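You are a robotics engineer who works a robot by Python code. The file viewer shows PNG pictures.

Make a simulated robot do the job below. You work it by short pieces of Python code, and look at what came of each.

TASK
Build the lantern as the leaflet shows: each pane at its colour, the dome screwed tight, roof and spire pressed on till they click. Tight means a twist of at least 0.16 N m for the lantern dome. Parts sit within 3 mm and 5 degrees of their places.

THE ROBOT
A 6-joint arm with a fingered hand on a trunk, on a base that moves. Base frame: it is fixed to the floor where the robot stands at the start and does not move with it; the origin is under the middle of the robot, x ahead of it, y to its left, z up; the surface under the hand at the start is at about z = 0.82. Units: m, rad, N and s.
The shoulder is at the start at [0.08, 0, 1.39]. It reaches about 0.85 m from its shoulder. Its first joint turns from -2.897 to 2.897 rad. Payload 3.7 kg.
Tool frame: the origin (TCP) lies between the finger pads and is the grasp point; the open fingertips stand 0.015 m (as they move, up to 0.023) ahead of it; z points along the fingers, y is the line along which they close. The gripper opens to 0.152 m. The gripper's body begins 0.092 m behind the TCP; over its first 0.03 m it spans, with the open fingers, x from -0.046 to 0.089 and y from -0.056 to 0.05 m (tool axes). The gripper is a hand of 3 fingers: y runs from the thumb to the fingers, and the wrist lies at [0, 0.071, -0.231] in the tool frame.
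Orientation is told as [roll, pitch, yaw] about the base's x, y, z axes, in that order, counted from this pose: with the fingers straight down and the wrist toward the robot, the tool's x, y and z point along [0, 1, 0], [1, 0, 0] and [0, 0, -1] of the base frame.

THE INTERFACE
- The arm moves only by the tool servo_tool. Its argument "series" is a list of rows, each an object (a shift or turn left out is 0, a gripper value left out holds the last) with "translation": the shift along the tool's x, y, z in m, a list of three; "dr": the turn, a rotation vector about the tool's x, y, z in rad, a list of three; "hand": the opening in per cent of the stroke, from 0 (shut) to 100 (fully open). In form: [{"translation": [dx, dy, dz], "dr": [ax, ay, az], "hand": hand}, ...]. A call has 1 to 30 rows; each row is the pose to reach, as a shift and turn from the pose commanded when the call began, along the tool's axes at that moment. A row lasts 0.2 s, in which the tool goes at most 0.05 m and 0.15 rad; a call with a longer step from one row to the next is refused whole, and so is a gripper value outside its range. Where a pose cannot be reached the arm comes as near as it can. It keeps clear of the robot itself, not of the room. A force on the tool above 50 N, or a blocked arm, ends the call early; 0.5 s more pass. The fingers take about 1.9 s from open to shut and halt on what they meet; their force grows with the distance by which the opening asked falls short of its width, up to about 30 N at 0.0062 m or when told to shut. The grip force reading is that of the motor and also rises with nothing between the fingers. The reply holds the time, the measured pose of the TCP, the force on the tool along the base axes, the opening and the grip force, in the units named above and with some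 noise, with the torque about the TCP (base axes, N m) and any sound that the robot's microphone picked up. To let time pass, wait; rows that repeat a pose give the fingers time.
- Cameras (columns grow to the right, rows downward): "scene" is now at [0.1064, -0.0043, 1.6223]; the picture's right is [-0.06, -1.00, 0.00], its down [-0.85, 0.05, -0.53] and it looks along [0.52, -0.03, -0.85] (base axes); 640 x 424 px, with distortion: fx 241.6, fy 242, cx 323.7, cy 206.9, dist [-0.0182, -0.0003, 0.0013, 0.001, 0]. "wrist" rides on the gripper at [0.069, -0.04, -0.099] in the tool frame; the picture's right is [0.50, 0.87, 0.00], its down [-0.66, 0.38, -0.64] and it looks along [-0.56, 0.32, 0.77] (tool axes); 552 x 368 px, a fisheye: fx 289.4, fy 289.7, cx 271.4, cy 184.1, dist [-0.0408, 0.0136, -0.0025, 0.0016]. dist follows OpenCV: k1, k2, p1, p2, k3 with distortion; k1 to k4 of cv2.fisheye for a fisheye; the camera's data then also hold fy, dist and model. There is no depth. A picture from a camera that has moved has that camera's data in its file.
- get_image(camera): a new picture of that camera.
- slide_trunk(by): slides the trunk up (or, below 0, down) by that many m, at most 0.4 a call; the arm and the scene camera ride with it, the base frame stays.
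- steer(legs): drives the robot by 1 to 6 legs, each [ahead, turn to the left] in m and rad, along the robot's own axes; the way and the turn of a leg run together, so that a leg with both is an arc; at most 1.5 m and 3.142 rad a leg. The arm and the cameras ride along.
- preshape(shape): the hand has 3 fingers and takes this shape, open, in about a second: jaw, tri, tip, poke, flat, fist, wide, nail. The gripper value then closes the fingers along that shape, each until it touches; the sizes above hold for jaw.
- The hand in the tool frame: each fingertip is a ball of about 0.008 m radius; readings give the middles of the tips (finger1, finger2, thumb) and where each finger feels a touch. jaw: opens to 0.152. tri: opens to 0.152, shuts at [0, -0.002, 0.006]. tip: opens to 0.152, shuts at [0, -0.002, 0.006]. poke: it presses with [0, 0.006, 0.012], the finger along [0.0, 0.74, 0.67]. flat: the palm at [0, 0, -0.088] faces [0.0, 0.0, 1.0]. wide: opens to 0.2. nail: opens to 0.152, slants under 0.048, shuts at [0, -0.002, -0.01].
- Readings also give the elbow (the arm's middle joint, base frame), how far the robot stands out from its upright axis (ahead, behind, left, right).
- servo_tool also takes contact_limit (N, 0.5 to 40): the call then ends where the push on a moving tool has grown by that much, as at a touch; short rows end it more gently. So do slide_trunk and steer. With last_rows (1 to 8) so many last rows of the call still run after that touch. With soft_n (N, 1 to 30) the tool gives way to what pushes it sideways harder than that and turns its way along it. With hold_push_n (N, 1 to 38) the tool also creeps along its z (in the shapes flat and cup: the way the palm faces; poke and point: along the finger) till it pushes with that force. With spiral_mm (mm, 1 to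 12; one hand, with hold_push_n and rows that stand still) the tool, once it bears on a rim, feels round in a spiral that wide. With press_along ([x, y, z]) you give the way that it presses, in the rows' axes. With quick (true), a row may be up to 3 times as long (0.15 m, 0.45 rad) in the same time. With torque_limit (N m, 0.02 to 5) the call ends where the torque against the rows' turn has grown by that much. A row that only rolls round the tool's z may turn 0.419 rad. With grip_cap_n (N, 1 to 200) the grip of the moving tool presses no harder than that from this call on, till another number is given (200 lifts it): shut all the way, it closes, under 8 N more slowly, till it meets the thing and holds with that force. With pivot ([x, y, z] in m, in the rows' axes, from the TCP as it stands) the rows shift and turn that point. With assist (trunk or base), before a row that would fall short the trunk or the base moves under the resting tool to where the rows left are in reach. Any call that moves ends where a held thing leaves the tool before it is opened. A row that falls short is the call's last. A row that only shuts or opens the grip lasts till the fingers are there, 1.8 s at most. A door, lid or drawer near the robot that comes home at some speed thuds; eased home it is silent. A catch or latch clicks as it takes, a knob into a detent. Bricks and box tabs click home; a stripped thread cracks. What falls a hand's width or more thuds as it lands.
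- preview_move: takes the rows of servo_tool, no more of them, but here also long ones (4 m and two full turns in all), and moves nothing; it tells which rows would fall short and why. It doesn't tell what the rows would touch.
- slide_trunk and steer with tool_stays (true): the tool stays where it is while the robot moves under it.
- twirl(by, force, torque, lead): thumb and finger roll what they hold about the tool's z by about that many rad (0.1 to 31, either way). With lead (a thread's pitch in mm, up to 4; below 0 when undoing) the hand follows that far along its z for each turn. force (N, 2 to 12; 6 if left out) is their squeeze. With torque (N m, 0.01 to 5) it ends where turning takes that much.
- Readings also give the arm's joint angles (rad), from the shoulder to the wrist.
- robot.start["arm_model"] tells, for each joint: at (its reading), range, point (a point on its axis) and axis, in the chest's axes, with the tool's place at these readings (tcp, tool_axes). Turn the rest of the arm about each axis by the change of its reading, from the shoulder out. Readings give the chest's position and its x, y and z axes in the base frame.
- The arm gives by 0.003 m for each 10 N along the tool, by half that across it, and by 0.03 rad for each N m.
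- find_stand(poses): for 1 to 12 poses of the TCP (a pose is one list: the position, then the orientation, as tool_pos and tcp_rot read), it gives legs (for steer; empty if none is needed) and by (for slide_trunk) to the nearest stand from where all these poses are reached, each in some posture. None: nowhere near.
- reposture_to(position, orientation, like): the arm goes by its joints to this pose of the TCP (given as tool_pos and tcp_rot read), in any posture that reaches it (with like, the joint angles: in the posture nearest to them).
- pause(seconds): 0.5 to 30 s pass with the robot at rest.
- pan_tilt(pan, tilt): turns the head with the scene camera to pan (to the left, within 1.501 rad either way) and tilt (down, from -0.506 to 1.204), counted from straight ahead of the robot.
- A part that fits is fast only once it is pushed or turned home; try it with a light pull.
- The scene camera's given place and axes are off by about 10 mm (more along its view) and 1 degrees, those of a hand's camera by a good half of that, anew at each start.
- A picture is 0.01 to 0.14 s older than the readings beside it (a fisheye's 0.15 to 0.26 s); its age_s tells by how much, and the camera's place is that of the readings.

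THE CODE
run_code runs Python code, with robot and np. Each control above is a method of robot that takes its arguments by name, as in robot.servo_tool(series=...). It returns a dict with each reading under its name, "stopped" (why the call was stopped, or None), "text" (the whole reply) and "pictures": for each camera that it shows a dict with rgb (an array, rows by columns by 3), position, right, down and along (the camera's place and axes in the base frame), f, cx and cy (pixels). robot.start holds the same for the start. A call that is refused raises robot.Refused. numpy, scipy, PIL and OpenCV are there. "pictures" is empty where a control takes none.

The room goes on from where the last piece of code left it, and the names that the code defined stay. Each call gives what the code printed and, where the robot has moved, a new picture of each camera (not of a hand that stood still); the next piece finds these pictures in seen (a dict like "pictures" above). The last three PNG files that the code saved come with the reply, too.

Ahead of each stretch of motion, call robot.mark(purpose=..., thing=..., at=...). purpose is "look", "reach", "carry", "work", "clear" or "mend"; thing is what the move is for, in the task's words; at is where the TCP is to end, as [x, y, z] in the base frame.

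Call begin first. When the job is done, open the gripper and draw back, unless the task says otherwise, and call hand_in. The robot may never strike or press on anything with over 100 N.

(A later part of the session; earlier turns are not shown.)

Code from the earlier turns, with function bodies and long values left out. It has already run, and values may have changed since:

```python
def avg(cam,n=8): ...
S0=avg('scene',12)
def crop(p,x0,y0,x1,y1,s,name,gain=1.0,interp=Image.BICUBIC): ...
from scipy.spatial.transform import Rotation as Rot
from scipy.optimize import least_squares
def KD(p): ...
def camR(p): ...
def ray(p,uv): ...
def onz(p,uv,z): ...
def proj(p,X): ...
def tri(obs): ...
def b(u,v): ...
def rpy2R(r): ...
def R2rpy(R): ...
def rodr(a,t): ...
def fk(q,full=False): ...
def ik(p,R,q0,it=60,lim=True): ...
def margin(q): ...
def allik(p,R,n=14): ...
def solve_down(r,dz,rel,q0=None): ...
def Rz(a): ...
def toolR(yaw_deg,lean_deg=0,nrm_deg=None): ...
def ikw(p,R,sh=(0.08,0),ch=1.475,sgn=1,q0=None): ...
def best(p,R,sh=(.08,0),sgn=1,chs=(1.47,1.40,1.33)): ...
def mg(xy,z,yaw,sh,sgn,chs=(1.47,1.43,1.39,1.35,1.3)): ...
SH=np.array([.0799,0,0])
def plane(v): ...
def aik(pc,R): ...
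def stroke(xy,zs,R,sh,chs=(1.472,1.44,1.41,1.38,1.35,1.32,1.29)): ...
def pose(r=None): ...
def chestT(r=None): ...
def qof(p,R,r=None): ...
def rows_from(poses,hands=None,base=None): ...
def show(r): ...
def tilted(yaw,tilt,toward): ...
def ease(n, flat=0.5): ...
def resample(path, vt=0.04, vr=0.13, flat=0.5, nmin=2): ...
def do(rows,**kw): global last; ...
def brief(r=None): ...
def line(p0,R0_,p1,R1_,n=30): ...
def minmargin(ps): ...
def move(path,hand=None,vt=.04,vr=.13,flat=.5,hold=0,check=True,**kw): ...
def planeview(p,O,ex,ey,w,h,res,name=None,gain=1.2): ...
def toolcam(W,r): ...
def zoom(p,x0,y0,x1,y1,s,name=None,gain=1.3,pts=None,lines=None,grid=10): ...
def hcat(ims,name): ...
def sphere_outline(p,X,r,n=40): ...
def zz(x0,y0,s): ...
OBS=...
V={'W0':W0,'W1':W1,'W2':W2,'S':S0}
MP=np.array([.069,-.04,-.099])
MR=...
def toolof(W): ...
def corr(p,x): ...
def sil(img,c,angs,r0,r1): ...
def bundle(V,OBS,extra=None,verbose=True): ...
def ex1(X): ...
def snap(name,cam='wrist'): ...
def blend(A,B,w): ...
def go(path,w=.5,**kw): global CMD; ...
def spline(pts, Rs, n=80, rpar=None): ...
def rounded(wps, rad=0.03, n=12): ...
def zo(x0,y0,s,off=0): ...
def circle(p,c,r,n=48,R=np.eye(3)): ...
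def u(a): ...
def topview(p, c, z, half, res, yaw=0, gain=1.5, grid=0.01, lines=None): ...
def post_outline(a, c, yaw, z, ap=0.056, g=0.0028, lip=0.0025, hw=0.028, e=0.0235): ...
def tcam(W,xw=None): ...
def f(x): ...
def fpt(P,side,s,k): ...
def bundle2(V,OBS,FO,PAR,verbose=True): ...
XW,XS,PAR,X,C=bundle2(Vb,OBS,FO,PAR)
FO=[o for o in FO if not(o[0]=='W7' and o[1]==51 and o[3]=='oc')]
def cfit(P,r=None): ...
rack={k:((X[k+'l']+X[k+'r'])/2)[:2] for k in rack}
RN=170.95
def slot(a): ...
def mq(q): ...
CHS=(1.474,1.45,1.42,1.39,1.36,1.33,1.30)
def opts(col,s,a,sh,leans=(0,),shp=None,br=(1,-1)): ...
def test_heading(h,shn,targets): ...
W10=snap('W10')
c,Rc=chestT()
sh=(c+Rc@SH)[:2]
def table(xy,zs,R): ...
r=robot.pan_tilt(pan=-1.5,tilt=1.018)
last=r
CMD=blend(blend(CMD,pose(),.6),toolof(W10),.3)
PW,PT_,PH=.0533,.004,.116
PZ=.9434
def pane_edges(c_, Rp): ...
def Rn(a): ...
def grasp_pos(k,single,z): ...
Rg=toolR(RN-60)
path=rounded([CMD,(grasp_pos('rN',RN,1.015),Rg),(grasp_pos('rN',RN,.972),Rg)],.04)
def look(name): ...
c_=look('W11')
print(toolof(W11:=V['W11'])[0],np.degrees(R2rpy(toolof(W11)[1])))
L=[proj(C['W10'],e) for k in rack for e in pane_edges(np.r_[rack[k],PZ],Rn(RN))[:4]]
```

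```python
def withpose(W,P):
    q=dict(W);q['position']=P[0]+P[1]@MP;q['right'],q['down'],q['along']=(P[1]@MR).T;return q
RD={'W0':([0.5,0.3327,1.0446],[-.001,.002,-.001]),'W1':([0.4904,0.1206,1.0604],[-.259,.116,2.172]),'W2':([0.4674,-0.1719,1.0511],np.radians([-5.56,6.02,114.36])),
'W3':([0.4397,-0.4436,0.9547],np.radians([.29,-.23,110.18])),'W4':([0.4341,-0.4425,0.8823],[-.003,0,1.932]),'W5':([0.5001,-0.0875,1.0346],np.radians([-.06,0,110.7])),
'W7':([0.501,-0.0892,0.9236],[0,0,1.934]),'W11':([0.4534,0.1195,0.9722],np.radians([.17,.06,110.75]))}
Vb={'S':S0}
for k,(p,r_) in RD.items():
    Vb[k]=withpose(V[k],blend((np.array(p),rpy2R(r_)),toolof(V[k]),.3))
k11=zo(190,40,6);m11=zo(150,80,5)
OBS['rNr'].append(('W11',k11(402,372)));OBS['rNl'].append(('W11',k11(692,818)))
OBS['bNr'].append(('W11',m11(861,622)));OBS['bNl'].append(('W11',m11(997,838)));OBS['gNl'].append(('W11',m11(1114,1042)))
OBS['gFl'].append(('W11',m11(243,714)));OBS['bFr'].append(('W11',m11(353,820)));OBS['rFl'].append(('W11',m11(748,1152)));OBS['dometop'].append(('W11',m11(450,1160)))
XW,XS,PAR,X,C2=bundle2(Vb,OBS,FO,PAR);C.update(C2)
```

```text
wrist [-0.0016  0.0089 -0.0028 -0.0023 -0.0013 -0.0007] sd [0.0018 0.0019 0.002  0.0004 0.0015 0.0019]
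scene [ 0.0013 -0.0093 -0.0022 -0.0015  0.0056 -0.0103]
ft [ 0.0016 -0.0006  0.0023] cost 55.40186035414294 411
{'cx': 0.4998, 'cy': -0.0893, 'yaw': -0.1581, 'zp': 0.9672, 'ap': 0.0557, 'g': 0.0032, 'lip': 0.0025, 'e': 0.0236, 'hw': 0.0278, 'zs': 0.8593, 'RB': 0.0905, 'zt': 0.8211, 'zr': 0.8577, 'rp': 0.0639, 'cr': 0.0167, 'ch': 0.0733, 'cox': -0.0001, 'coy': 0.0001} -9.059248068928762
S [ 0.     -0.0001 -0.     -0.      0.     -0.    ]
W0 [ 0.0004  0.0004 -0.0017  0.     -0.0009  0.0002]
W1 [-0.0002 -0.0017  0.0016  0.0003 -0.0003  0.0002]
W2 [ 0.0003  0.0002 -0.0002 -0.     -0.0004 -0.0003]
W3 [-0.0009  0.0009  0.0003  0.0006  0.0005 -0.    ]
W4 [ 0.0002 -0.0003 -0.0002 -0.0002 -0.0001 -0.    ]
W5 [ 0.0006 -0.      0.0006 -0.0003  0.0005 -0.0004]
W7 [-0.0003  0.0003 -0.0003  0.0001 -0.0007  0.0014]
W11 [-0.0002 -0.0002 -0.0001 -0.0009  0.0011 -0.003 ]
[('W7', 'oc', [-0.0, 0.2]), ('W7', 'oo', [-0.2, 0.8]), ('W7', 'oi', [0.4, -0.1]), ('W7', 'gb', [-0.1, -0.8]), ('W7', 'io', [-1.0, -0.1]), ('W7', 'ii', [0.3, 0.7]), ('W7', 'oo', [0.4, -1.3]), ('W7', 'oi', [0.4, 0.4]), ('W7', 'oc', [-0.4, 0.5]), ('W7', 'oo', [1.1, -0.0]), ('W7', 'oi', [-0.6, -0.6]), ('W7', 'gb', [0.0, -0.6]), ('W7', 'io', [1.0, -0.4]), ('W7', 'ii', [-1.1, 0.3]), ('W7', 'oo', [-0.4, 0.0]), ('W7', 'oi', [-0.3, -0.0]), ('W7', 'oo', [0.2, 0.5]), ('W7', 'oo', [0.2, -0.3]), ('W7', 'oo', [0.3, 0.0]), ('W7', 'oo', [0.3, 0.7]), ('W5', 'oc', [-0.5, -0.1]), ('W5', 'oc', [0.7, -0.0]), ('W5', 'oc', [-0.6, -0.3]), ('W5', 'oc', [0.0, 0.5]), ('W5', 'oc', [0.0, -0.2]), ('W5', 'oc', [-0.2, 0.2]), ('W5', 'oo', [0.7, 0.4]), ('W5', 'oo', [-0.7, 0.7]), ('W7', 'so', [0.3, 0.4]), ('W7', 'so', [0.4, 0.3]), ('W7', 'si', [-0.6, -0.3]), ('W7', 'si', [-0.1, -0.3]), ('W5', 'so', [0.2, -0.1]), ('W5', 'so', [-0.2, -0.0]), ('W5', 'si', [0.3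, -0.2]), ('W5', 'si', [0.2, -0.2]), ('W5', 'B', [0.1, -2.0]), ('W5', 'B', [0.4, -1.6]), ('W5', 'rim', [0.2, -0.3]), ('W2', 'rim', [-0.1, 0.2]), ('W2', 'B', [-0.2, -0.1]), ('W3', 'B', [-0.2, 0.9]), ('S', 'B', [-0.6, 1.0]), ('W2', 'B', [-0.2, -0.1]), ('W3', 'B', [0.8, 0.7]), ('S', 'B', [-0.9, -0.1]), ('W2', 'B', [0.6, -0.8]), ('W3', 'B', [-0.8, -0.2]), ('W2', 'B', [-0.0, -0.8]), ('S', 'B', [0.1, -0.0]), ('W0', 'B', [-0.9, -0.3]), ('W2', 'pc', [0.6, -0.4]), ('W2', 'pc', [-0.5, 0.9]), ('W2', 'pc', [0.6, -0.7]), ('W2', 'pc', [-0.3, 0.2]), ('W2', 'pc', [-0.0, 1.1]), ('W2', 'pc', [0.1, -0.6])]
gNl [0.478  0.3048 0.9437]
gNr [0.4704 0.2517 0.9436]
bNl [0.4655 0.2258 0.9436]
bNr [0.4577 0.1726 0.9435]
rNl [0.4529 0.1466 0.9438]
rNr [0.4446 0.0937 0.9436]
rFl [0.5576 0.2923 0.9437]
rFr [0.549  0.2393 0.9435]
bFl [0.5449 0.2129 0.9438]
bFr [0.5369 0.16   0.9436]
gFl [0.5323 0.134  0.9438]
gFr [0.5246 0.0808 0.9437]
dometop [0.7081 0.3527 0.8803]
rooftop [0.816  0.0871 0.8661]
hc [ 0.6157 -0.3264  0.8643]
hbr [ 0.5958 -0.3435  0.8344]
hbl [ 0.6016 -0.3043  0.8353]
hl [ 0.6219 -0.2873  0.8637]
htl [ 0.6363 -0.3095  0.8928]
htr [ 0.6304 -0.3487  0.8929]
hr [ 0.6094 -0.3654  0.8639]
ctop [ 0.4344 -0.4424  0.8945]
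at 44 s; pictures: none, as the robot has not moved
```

```python
rack={k:((X[k+'l']+X[k+'r'])/2)[:2] for k in rack};print(rack)
FC=np.array([.5002,-.0895]);FY=-9.07;ZP=.9665
def look(name):
    W=snap(name);V[name]=withpose(W,blend(blend(CMD,pose(),.5),toolof(W),.15));C[name]=corr(V[name],XW);return C[name]
gp=grasp_pos('rN',RN,.9385)+np.r_[.0005*u(200),0]
path=rounded([CMD,(gp+[0,0,.02],Rg),(gp,Rg)],.008)
go(path,vt=.012)
r=do([{'hand':0}],grip_cap_n=8);brief(r);print(r['fingertips'])
c_=look('W12');zoom(c_,170,40,380,260,5.5,'a.png',lines=[proj(c_,e) for e in pane_edges(np.r_[rack['rN'],PZ],Rn(RN))])
```

```text
{'gF': array([0.5284, 0.1074]), 'bF': array([0.5409, 0.1865]), 'rF': array([0.5533, 0.2658]), 'rN': array([0.4488, 0.1201]), 'bN': array([0.4616, 0.1992]), 'gN': array([0.4742, 0.2782])}
t 44.9 stop None pos [0.4505 0.1198 0.9375] rpy [  0.06   0.06 110.75] F [-0.1, 0.0, 0.5] T [0.02, 0.0, 0.02] w 0.0355 g 0.1 
  q [1.326, 0.257, 0.0, 1.506, -0.651, -1.504, -1.96] chest [0.0228, 0.1001, 1.4744] {"joints allow a turn about the tool's z of": [0.873, -0.873]}
   err mm [-1.   0.4 -1. ] deg [-0.07  0.03 -0.2 ]
t 46.4 stop None pos [0.4508 0.1198 0.9376] rpy [  0.06   0.06 110.75] F [0.6, -0.3, 0.6] T [0.01, 0.01, 0.0] w 0.0009 g 4.2 
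  q [1.326, 0.258, 0.0, 1.506, -0.651, -1.504, -1.96] chest [0.0229, 0.1002, 1.4744] {'mean force': [-0.05, -0.07, 0.17], 'touch': [[0.0068, 0.0044, 0.0057], [-0.0031, 0.0032, 0.0073], [0.0022, -0.0045, 0.0067]], "joints allow a turn about the tool's z of": [0.873, -0.873]}
[[0.0134, 0.008, 0.007], [-0.008, 0.0038, 0.0068], [0.0002, -0.008, 0.0069]]
at 46 s; pictures: scene, wrist, a.png
```

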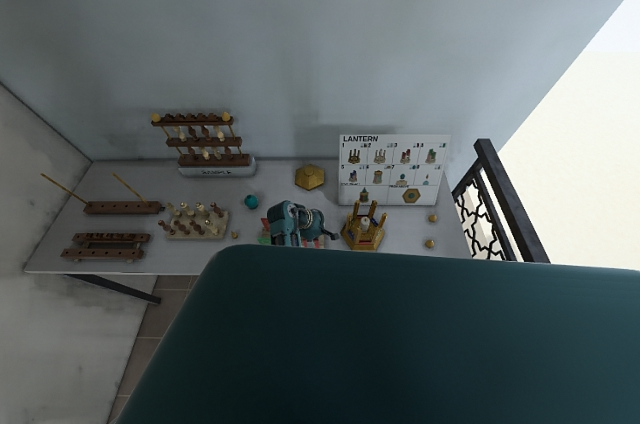

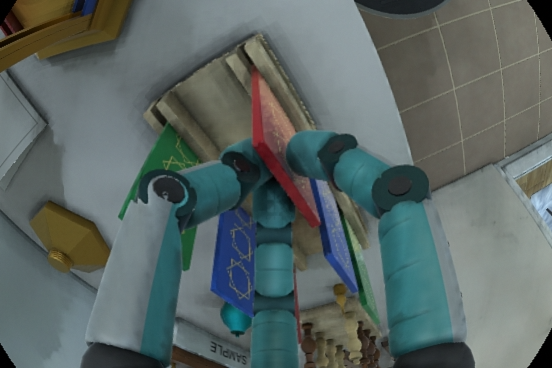

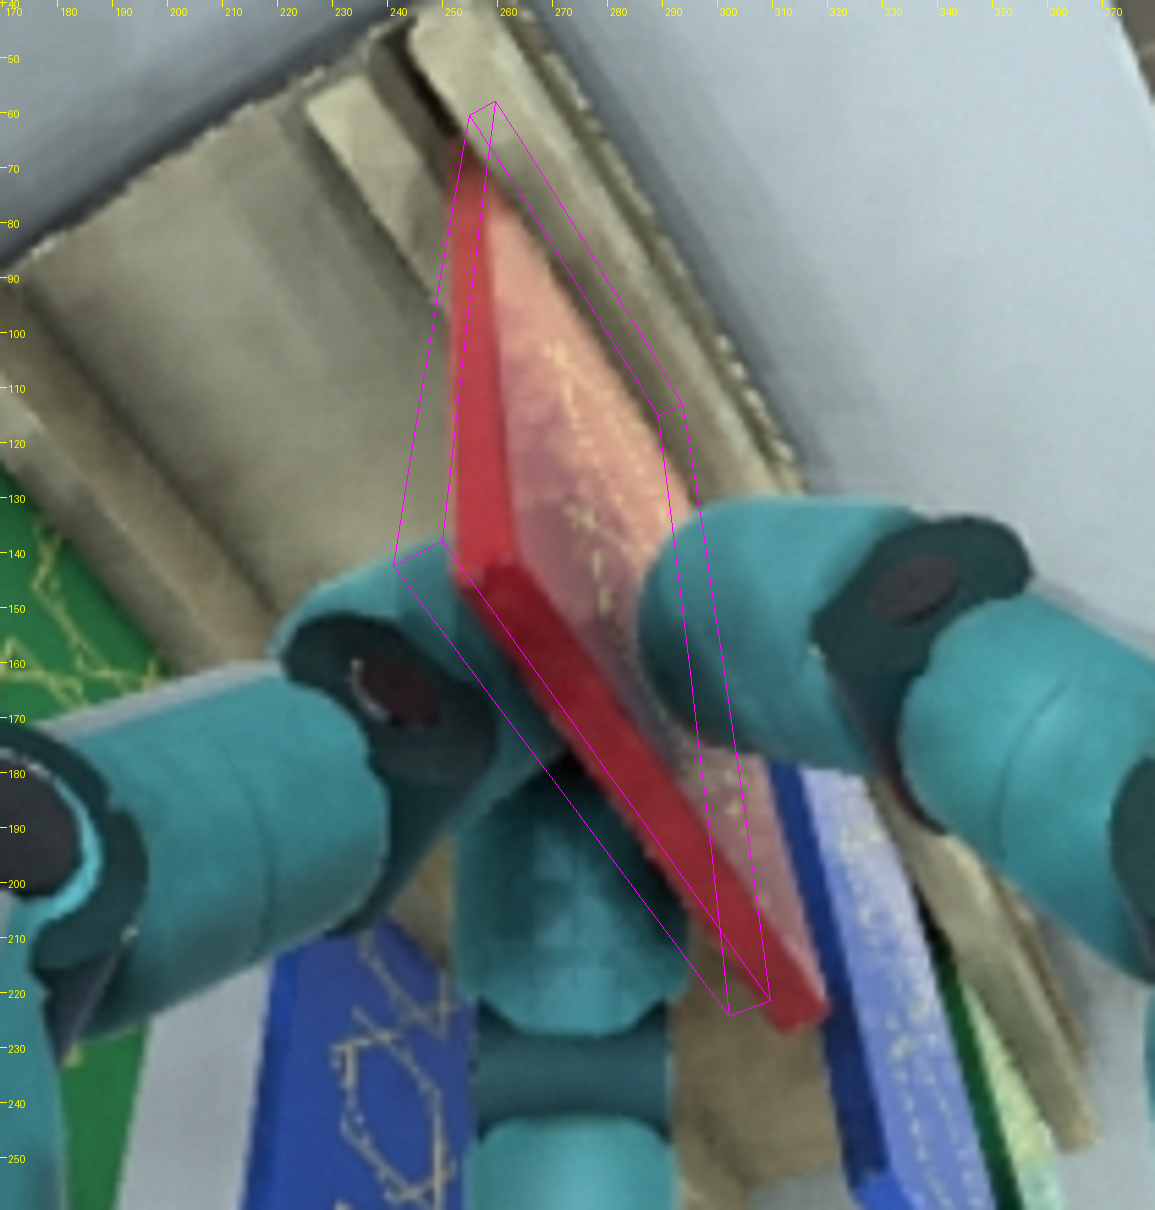

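```python
def slot(a): return FC+.0556*u(a+9+FY)
CMD=blend(CMD,pose(),.5)
Rp_=toolR(FY+120)
hv=slot(171)-.0056*u(FY+180)
robot.mark(purpose='carry',thing='red pane',at=[*hv,.966])
p_up=CMD[0]+np.r_[.003*u(-9),.012]
path=rounded([CMD,(p_up,Rg),(p_up+[0,0,.05],Rg),(np.r_[hv+[.005,.10],1.097],Rp_),(np.r_[hv,1.097],Rp_),(np.r_[hv,1.088],Rp_)],[.005,.03,.04,.005]);print(minmargin(path))
go(path,vt=.025,hold=2);print(last['fingertips'])
c_=look('W13')
def frame_lines(c_): return [proj(c_,l) for a in range(21,360,60) for l in post_outline(a,FC,FY,ZP,.0556,.0032,hw=.0277)]
p,R=CMD
zoom(c_,150,0,400,250,5,'a.png',lines=frame_lines(c_)+[proj(c_,e) for e in pane_edges(p+R@[.0056*.866,.0056*.5,-.006],Rn(FY))])
```

```text
{'q4': (np.float64(1.5), np.float64(1.83)), 'q6': np.float64(-1.78), 'q7': (np.float64(-2.57), np.float64(-1.96))}
t 50.1 stop None pos [ 0.4513 -0.0826  1.0889] rpy [  0.06  -0.06 111.15] F [-0.9, 0.5, 0.5] T [-0.02, 0.02, 0.03] w 0.0009 g 7.8 
  q [1.815, 0.515, 0.0, 1.679, -0.443, -1.63, -2.571] chest [0.0228, 0.1003, 1.4744] {'mean force': [0.15, 0.23, -0.32], 'touch': [[0.007, 0.0037, 0.0063], None, None], "joints allow a turn about the tool's z of": [0.873, -0.349]}
   err mm [ 0.5 -1.   0.9] deg [0.03 0.07 0.22]
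[[0.0116, 0.0073, 0.0055], [-0.0065, 0.0035, 0.0047], [0.0004, -0.0061, 0.0056]]
at 50 s; pictures: scene, wrist, a.png
```

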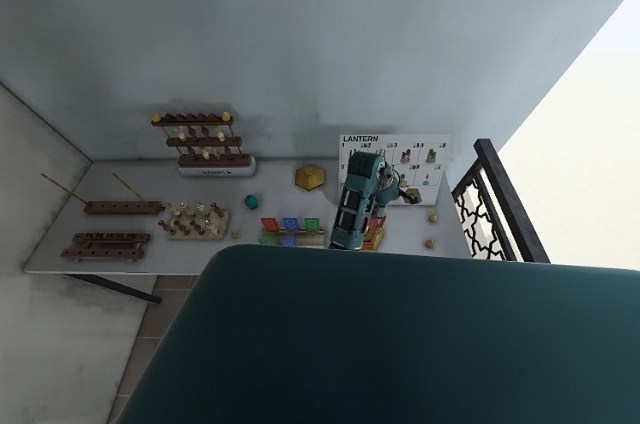

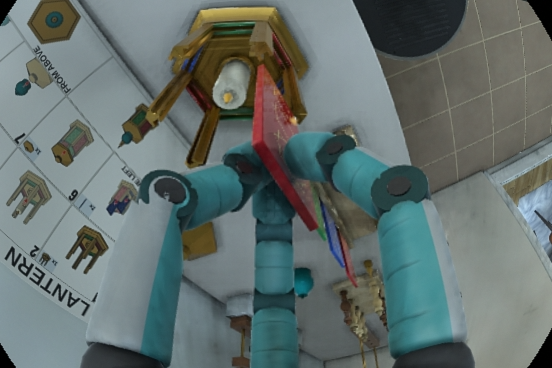

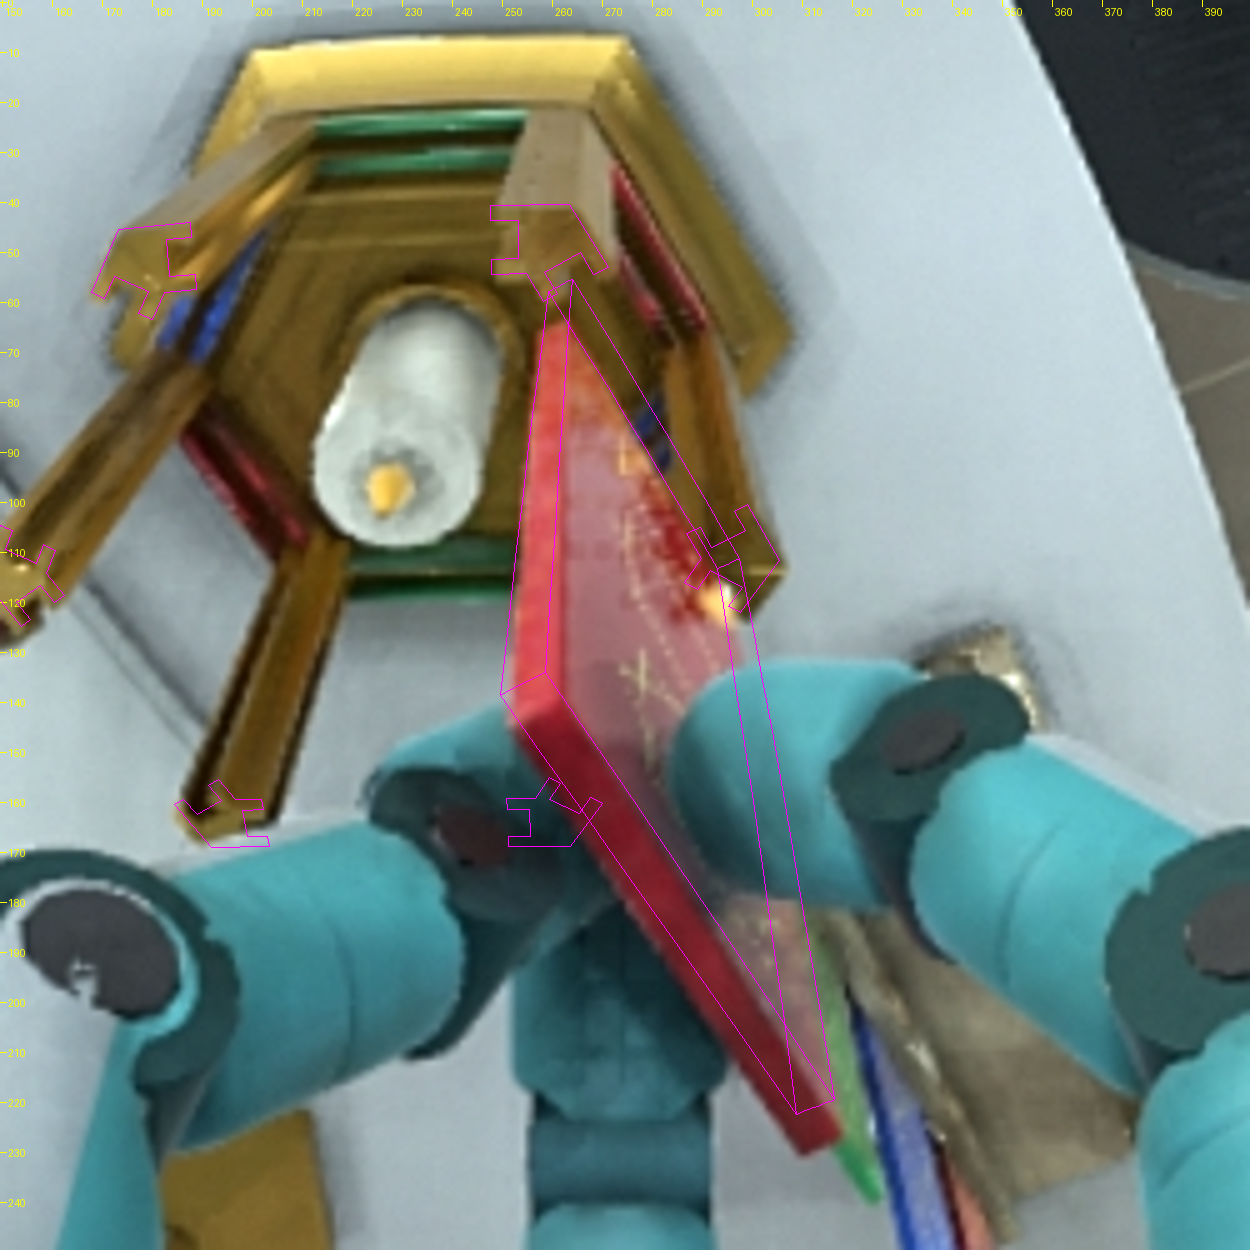

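```python
hcat([zoom(c_,243,33,283,78,16,gain=1.6,grid=5),zoom(c_,275,92,315,137,16,gain=1.6,grid=5)],'a.png')
hcat([zoom(c_,243,125,273,160,16,gain=1.4,grid=5),zoom(c_,295,205,330,240,16,gain=1.4,grid=5)],'b.png')
```

```text
at 50 s; pictures: a.png, b.png
```

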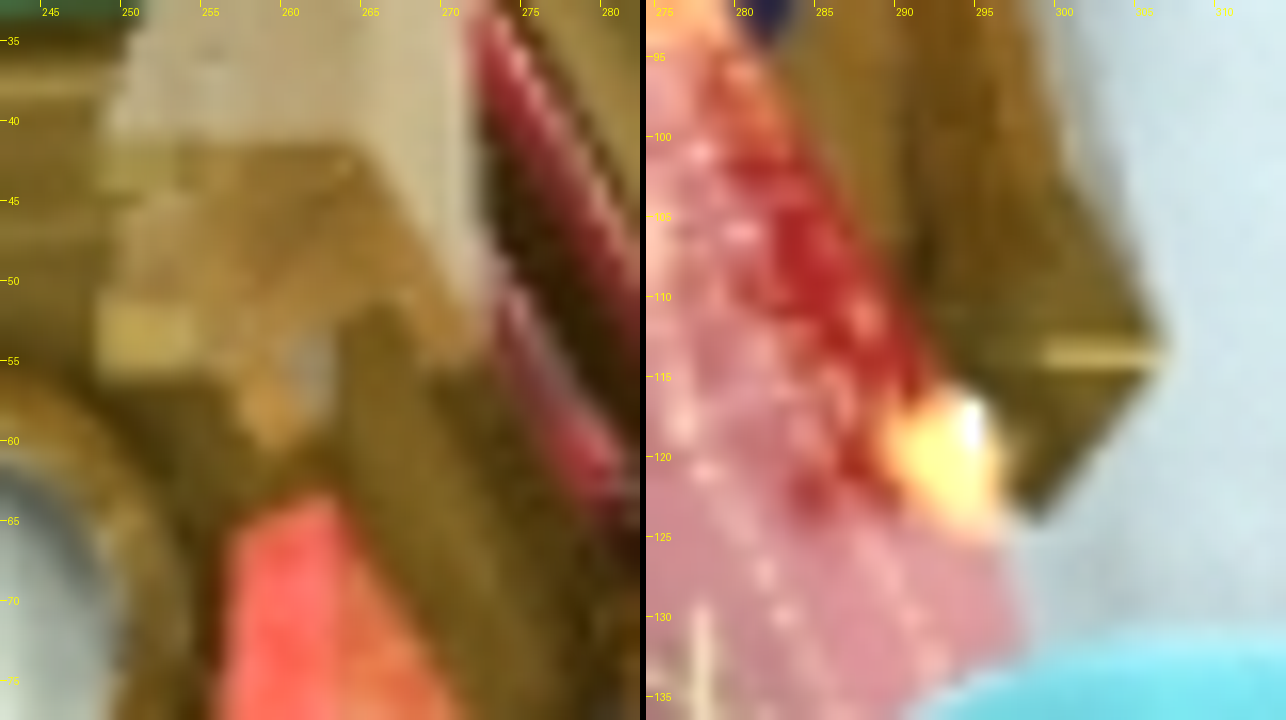

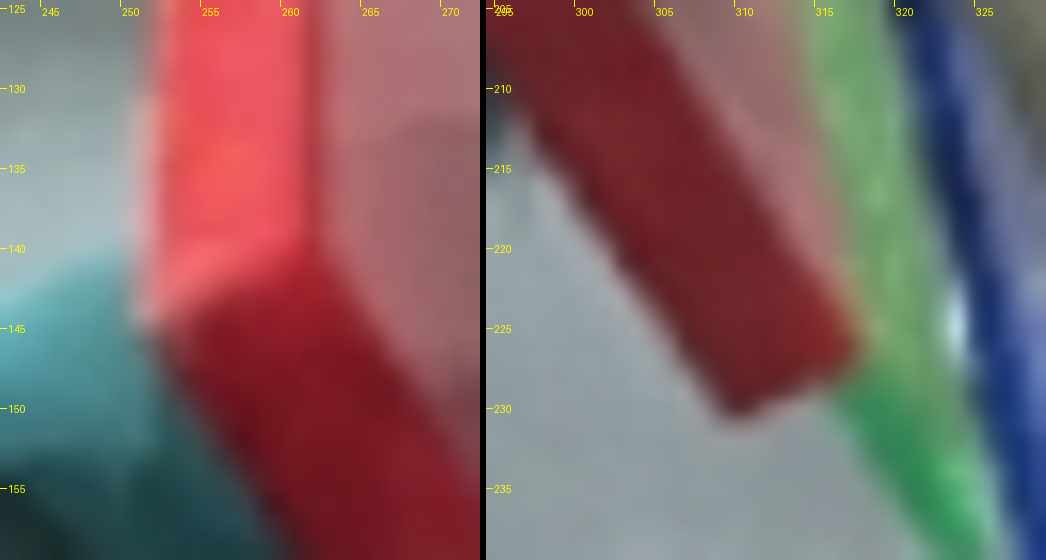

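```python
FP=dict(PAR);FP.update(cx=FC[0],cy=FC[1],yaw=np.radians(FY),zp=ZP,ap=.0556,e=.0235,hw=.0277)
def fit_frame(c_,obs):
    def f(x):
        return np.r_[np.concatenate([proj(c_,fpt(FP,sd,s,k)+x)[0]-uv for sd,s,k,uv in obs])/.5,x[2]/.0008]
    s=least_squares(f,np.zeros(3),x_scale=.001);print('frame offset mm',(s.x*1e3).round(2),'res',np.abs(s.fun).max().round(1));return s.x
def fit_pane(c_,obs,top0,nrm,sdz=.002,free=False):
    # obs: (normal sign, along sign, 0 top/1 bottom, uv)
    def corner(x,sn,st,h):
        Rp=Rn(nrm)@Rot.from_rotvec(x[3:6]).as_matrix();return x[:3]+Rp@[sn*x[6]/2,st*x[7]/2,-h*x[8]],Rp
    def f(x):
        return np.r_[np.concatenate([proj(c_,corner(x,sn,st,h)[0])[0]-uv for sn,st,h,uv in obs])/.4,(x[2]-top0[2])/sdz,x[3]/.01,(x[6]-PT_)/.0005,(x[7]-PW)/.0004,(x[8]-PH)/(.003 if free else .0005)]
    s=least_squares(f,np.r_[top0,0,0,0,PT_,PW,PH],x_scale=.001);x=s.x
    bc,Rp=corner(x,0,0,1);sd=np.sqrt(np.diag(np.linalg.inv(s.jac.T@s.jac)))
    print('pane top',x[:3],'bottom',bc,'rot deg (about normal, along, up)',np.degrees(x[3:6]).round(2),'dims',x[6:],'res',np.abs(s.fun).max().round(1),'sd',sd)
    return x[:3],Rp,bc
fo=fit_frame(c_,[(231,-1,'oc',(265,41.3)),(171,1,'oo',(272.5,54.2)),(171,1,'ii',(259.3,61.3)),(231,-1,'ii',(248.7,56.2)),(231,-1,'oo',(249,41)),(171,-1,'oc',(307,113.7)),(111,1,'oo',(298.8,124.6))])
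# normal 171 (outward), along = 261 (toward the camera end)
ob=[(-1,1,0,(251.2,144.8)),(1,1,0,(262.6,139.5)),(-1,-1,0,(309.5,231.5)),(1,-1,0,(318.5,227.5)),(-1,1,1,(257,65.3)),(1,1,1,(263,62.5)),(1,-1,1,(295.8,117.5))]
tp,Rp,bc=fit_pane(c_,ob,np.r_[slot(171),CMD[0][2]+.006],FY+180,free=True)
sl=np.r_[slot(171),ZP]+fo
print('bottom-slot (normal,along,up) mm',(Rn(FY+180).T@(bc-sl)*1e3).round(2),' top',(Rn(FY+180).T@(tp-sl)*1e3).round(2))
```

```text
frame offset mm [-0.23  1.32  1.28] res 1.8
pane top [ 0.4457 -0.0798  1.0979] bottom [ 0.4503 -0.0776  0.9788] rot deg (about normal, along, up) [-1.43  2.01 -0.85] dims [0.0048 0.0534 0.1192] res 2.5 sd [0.0003 0.0005 0.0007 0.0033 0.0022 0.0031 0.0002 0.0004 0.0015]
bottom-slot (normal,along,up) mm [-4.87 -2.62 11.04]  top [ -0.66   0.32 130.14]
at 50 s; pictures: none, as the robot has not moved
```

```python
def aligned(tp,Rp,nrm,sl,gap,H,base):
    # tool pose that sets the pane plumb, its foot 'gap' over the post tops at sl
    dR=Rn(nrm)@Rp.T;top_new=sl+[0,0,gap+H]
    return top_new+dR@(base[0]-tp),dR@base[1]
est=toolof(V['W13'])   # the tool pose that the picture was read with
PH=.118
A=aligned(tp,Rp,FY+180,sl,.004,.119,est)
# apply as a relative move from the commanded pose
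def rel_path(est,tgts):
    return [(CMD[0]+(p-est[0]),R@est[1].T@CMD[1]) for p,R in tgts]
tg=rel_path(est,[A])[0];print(tg[0],np.degrees(R2rpy(tg[1])))
inhand=(est[1].T@(tp-est[0]),est[1].T@Rp)
go(line(*CMD,*tg),vt=.004,vr=.03,hold=2);print(last['fingertips'])
c_=look('W14');e2=toolof(V['W14'])
L=frame_lines(c_)+[proj(c_,e) for e in pane_edges(e2[0]+e2[1]@inhand[0],e2[1]@inhand[1])]
zoom(c_,170,10,340,240,5,'a.png',lines=L)
cen=[proj(c_,np.r_[slot(171)+s*.027*u(261),ZP])[0].round().astype(int) for s in (1,-1)]
hcat([zoom(c_,q[0]-20,q[1]-22,q[0]+20,q[1]+23,16,gain=1.6,grid=5) for q in cen],'b.png')
```

```text
[ 0.4501 -0.0818  1.0811] [  2.487    0.1787 111.8925]
t 51.0 stop None pos [ 0.4502 -0.0832  1.0806] rpy [  2.41   0.06 112.01] F [-0.2, 0.8, -0.4] T [0.0, 0.0, -0.01] w 0.0009 g 8.0 
  q [1.801, 0.515, 0.0, 1.646, -0.469, -1.613, -2.583] chest [0.0228, 0.1001, 1.4744] {'mean force': [0.14, 0.25, -0.14], 'touch': [[0.0074, 0.0044, 0.0064], None, None], "joints allow a turn about the tool's z of": [0.873, -0.349]}
   err mm [ 0.1 -1.4 -0.5] deg [ 0.14 -0.03  0.12]
[[0.0116, 0.0073, 0.0055], [-0.0065, 0.0035, 0.0047], [0.0004, -0.0061, 0.0056]]
at 51 s; pictures: scene, wrist, a.png, b.png
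```

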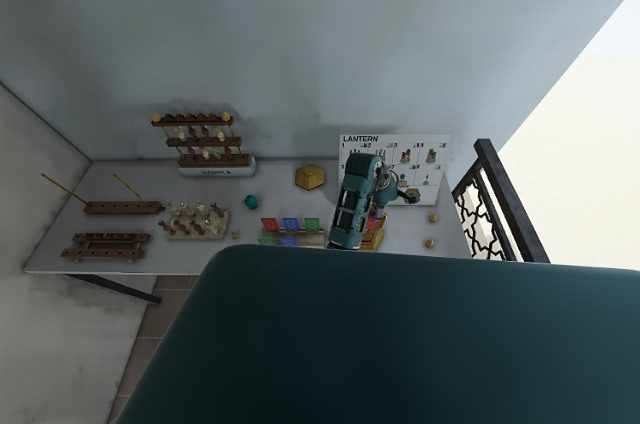

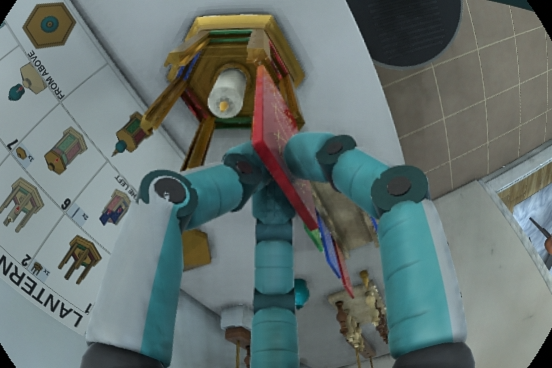

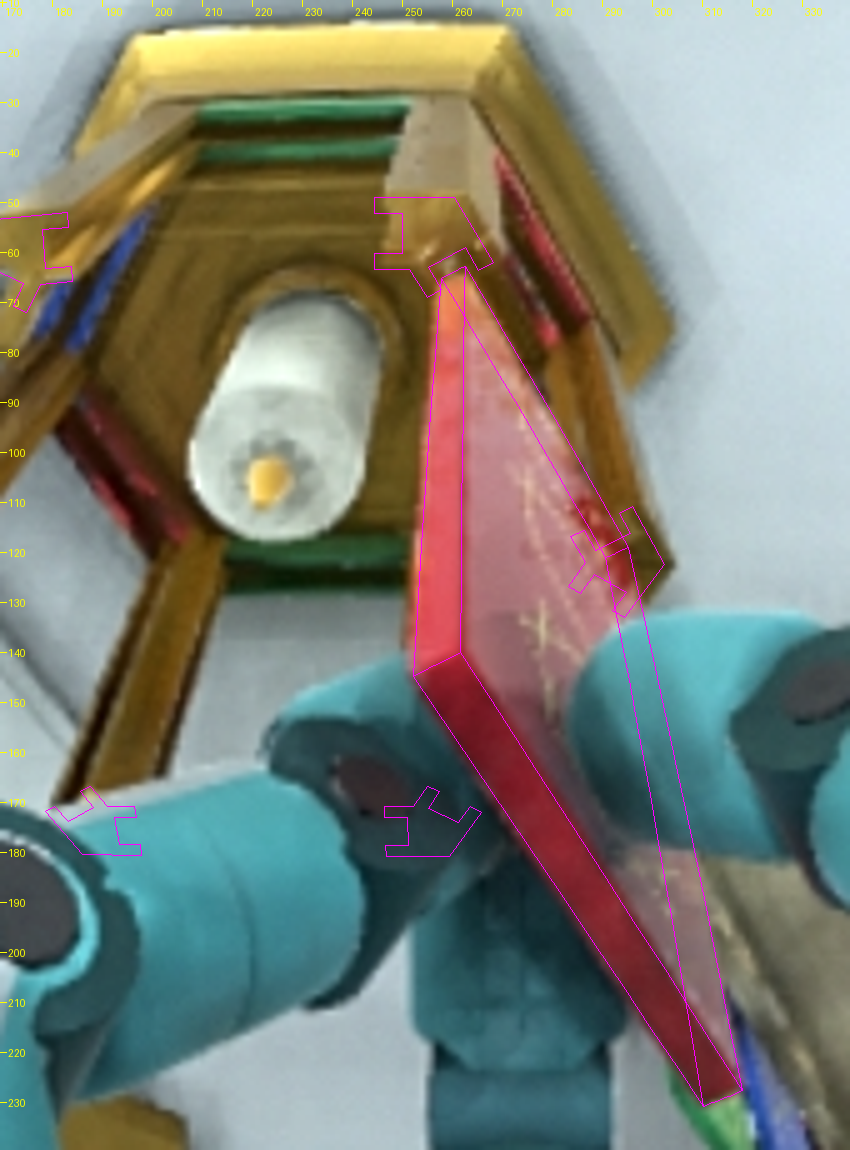

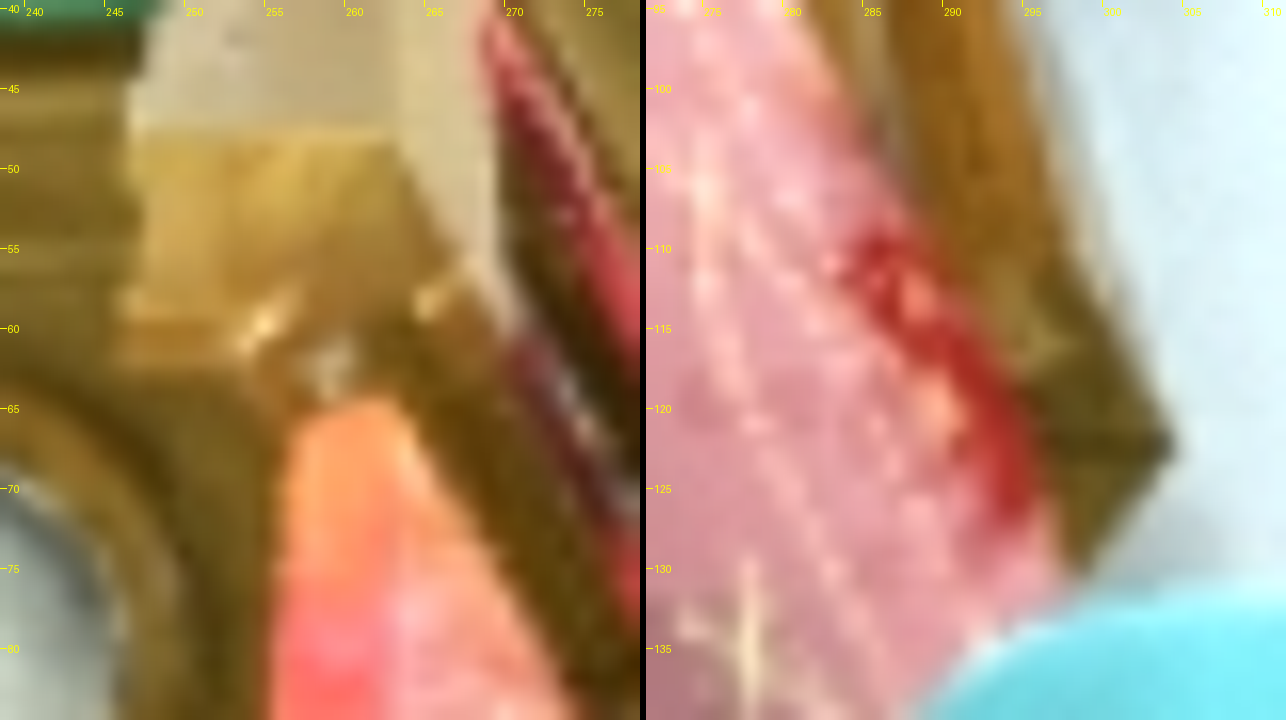

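```python
PT_=.0048;PH=.118
fo=fit_frame(c_,[(231,-1,'oc',(263,48.2)),(231,-1,'ii',(246,62.5)),(231,-1,'oo',(246.3,48)),(171,-1,'oc',(304.8,122.5))])
ob=[(-1,1,0,(251.2,144.8)),(1,1,0,(262.6,139.5)),(-1,-1,0,(309.5,231.5)),(1,-1,0,(318.5,227.5)),(-1,1,1,(257,66.2)),(1,1,1,(262.9,63.7)),(1,-1,1,(295.8,121.0))]
for free in (True,False):
    tp,Rp,bc=fit_pane(c_,ob,np.r_[slot(171),e2[0][2]+.008],FY+180,free=free)
    sl=np.r_[slot(171),ZP]+fo
    print('bottom-slot (normal,along,up) mm',(Rn(FY+180).T@(bc-sl)*1e3).round(2),' top',(Rn(FY+180).T@(tp-sl)*1e3).round(2))
```

```text
frame offset mm [-1.69  0.42  0.65] res 1.1
pane top [ 0.4448 -0.0805  1.0903] bottom [ 0.4451 -0.0803  0.9755] rot deg (about normal, along, up) [-0.13  0.11 -0.15] dims [0.0047 0.0535 0.1148] res 1.1 sd [0.0003 0.0005 0.0007 0.0034 0.0022 0.0031 0.0001 0.0004 0.0015]
bottom-slot (normal,along,up) mm [-1.45 -0.26  8.31]  top [ -1.23  -0.   123.12]
pane top [ 0.4451 -0.08    1.0896] bottom [ 0.4457 -0.0793  0.9719] rot deg (about normal, along, up) [-0.4   0.23 -0.08] dims [0.0048 0.0538 0.1177] res 1.5 sd [0.0003 0.0004 0.0006 0.0024 0.0019 0.003  0.0001 0.0003 0.0005]
bottom-slot (normal,along,up) mm [-1.92 -1.34  4.76]  top [ -1.44  -0.52 122.43]
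at 51 s; pictures: none, as the robot has not moved
```

```python
def insert(shift,zend,lim=3,first=.012):
    global CMD
    p0,R=CMD;pA=p0+shift;zs=[pA[2]-.001]
    while zs[-1]>zend+1e-4: zs.append(max(zend,zs[-1]-(.003 if p0[2]-zs[-1]<first else .005)))
    ps=[(np.r_[pA[:2],z],R) for z in zs];assert len(ps)<=30,len(ps)
    r=do(rows_from(ps,base=CMD),contact_limit=lim);brief(r);print(r['fingertips'])
    CMD=(np.r_[pA[:2],pose(r)[0][2]],R) if r['stopped'] else ps[-1]
    return r
r=insert(Rn(FY+180)@[.0015,.0004,0],.962)
c_=look('W15');zoom(c_,130,0,420,290,4,'a.png',gain=1.5,grid=20)
```

```text
t 56.7 stop None pos [ 0.4494 -0.0836  0.9633] rpy [  2.41   0.06 112.01] F [0.4, 0.4, -0.6] T [-0.02, 0.01, 0.0] w 0.0009 g 7.8 
  q [1.803, 0.421, 0.0, 1.342, -0.494, -1.26, -2.4] chest [0.0227, 0.1, 1.4744] {'touch': [[0.0068, 0.0044, 0.007], None, None], "joints allow a turn about the tool's z of": [1.571, -0.524]}
[[0.0116, 0.0073, 0.0055], [-0.0065, 0.0035, 0.0047], [0.0004, -0.0061, 0.0056]]
at 57 s; pictures: scene, wrist, a.png
```

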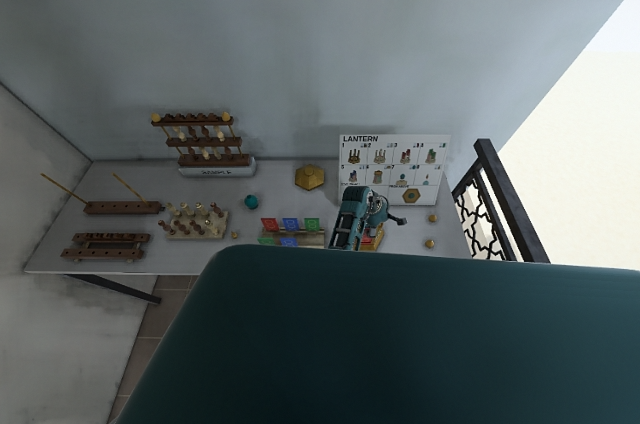

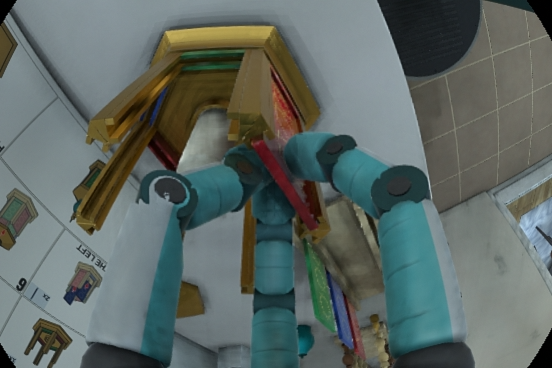

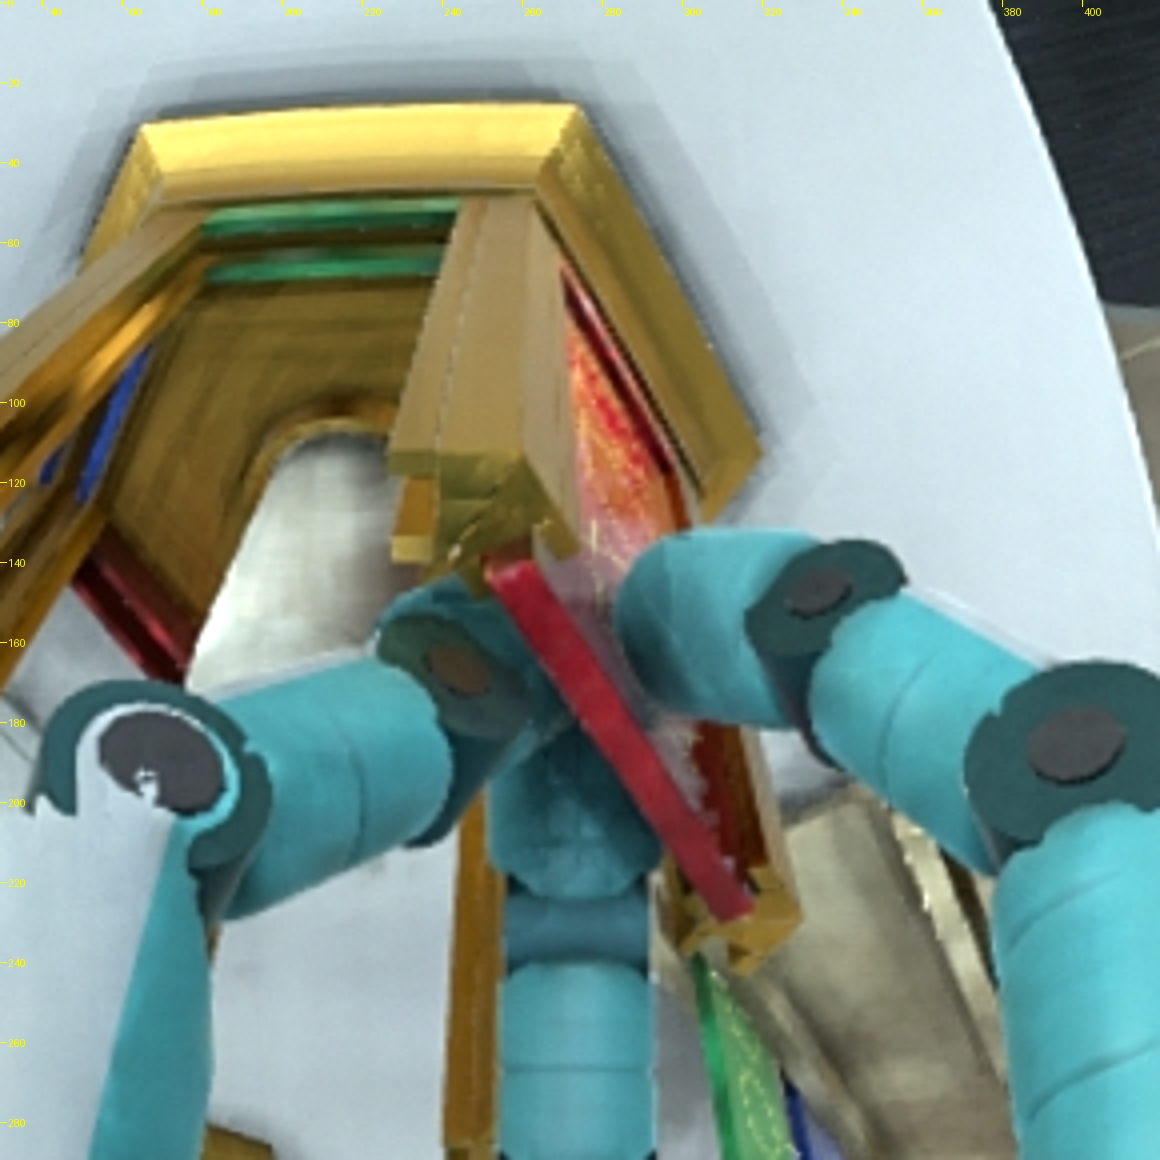

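```python
r=insert(np.zeros(3),.952,lim=3)
c_=look('W16');zoom(c_,200,90,360,260,7,'a.png',gain=1.5,grid=20,lines=frame_lines(c_))
```

```text
t 58.0 stop stopped in row 4: the force on the tool changed by as much as was asked; the commanded pose now lies on the row's line, as far along as the tool got pos [ 0.4484 -0.084   0.9595] rpy [  2.41   0.06 112.01] F [-0.8, -1.5, -0.8] T [0.0, 0.0, 0.01] w 0.001 g 8.2 
  q [1.801, 0.419, 0.0, 1.333, -0.497, -1.251, -2.393] chest [0.024, 0.0994, 1.4749] {'touch': [[0.0073, 0.005, 0.0063], None, None], "joints allow a turn about the tool's z of": [1.571, -0.524], 'stopped in row 4': "the force on the tool changed by as much as was asked; the commanded pose now lies on the row's line, as far along as the tool got"}
[[0.0116, 0.0073, 0.0055], [-0.0061, 0.0037, 0.0058], [0.0004, -0.0061, 0.0056]]
at 58 s; pictures: scene, wrist, a.png
```

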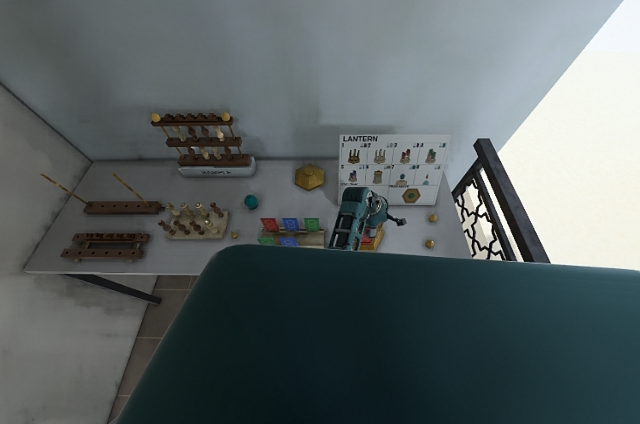

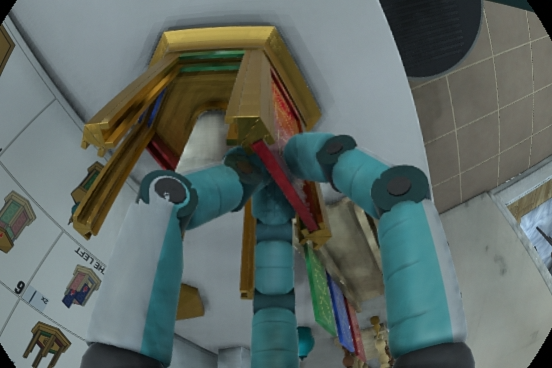

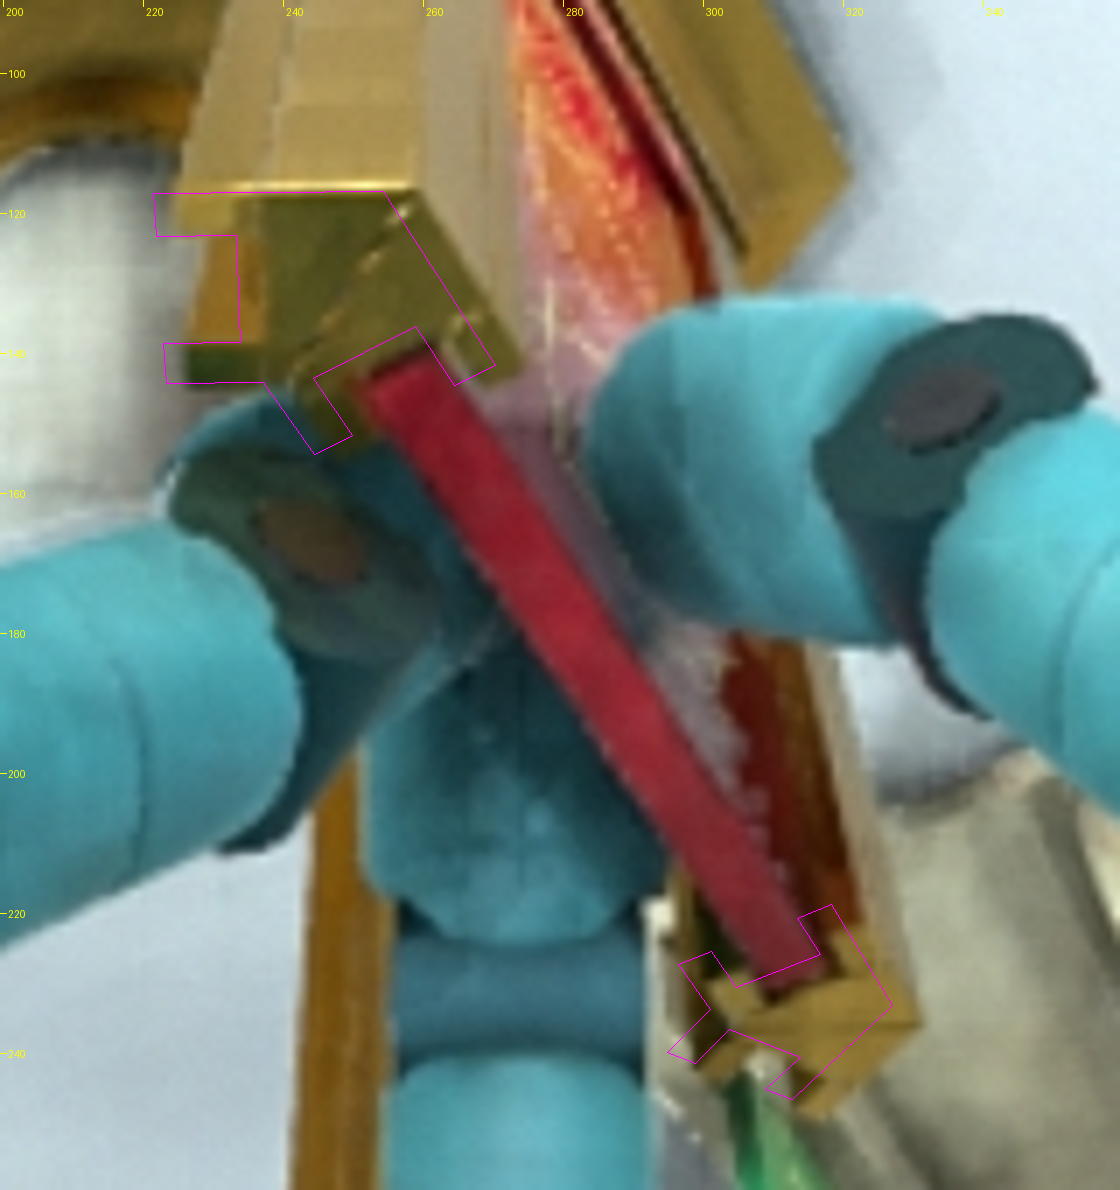

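```python
def release_and_pick(k,yaw,single,zg=.9375,zt=1.005,offs=.0045,openp=13,name=None):
    global CMD
    col={'r':'red','g':'green','b':'blue'}[k[0]]
    Rg=toolR(yaw);gp=np.r_[rack[k]-offs*u(single),zg];p0,R=CMD
    path=rounded([CMD,(np.r_[p0[:2],zt+.015],R),(np.r_[gp[:2],zt+.01],Rg),(gp,Rg)],[.025,.035]);print(minmargin(path))
    robot.mark(purpose='reach',thing=col+' pane',at=gp.tolist())
    go(path,vt=.03,hand=lambda s:openp+(24-openp)*np.clip((s-.2)*2.5,0,1),flat=.4)
    r=do([{'hand':0}],grip_cap_n=8);brief(r);print(r['fingertips'])
    CMD=blend(CMD,pose(),.3)
robot.mark(purpose='clear',thing='red pane',at=[CMD[0][0],CMD[0][1],1.0])
r=do([{'hand':13}]);brief(r);print(r['fingertips'])
release_and_pick('rF',RN-60,RN)
c_=look('W17');zoom(c_,170,40,380,260,5.5,'a.png',lines=[proj(c_,e) for e in pane_edges(np.r_[rack['rF'],PZ],Rn(RN))])
```

```text
t 59.4 stop None pos [ 0.4491 -0.0819  0.9594] rpy [  2.29   0.06 112.01] F [-0.1, 0.2, 0.1] T [0.02, -0.01, 0.02] w 0.0208 g 0.0 
  q [1.799, 0.419, 0.0, 1.333, -0.497, -1.251, -2.391] chest [0.0237, 0.1013, 1.4755] {'mean force': [-0.17, -0.79, 0.0], "joints allow a turn about the tool's z of": [1.571, -0.524]}
[[0.0171, 0.0092, 0.006], [-0.0155, 0.0079, 0.0061], [0.0001, -0.019, 0.0059]]
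{'q4': (np.float64(0.57), np.float64(1.55)), 'q6': np.float64(-1.67), 'q7': (np.float64(-2.47), np.float64(-1.48))}
t 64.0 stop None pos [0.5591 0.2644 0.9385] rpy [  0.06  -0.06 110.98] F [-0.5, 0.8, -0.5] T [0.0, 0.01, -0.01] w 0.0361 g 0.1 
  q [1.044, 0.782, 0.0, 0.585, -0.712, -1.372, -1.491] chest [0.024, 0.1012, 1.4755] {"joints allow a turn about the tool's z of": [0.0, -1.222]}
   err mm [ 1.3 -0.7  1. ] deg [0.03 0.07 0.03]
t 65.5 stop None pos [0.558  0.2644 0.9383] rpy [  0.06  -0.06 110.98] F [0.2, 0.6, 0.6] T [0.0, 0.01, -0.06] w 0.006 g 3.8 
  q [1.044, 0.78, 0.0, 0.583, -0.712, -1.37, -1.491] chest [0.0237, 0.1013, 1.4755] {'mean force': [-0.11, -0.15, 0.22], 'touch': [[0.0065, 0.004, 0.0063], [-0.0019, 0.0078, 0.0071], None], "joints allow a turn about the tool's z of": [0.0, -1.222]}
[[0.012, 0.0077, 0.0077], [-0.008, 0.0052, 0.0074], [-0.0003, -0.0136, 0.0065]]
at 66 s; pictures: scene, wrist, a.png
```

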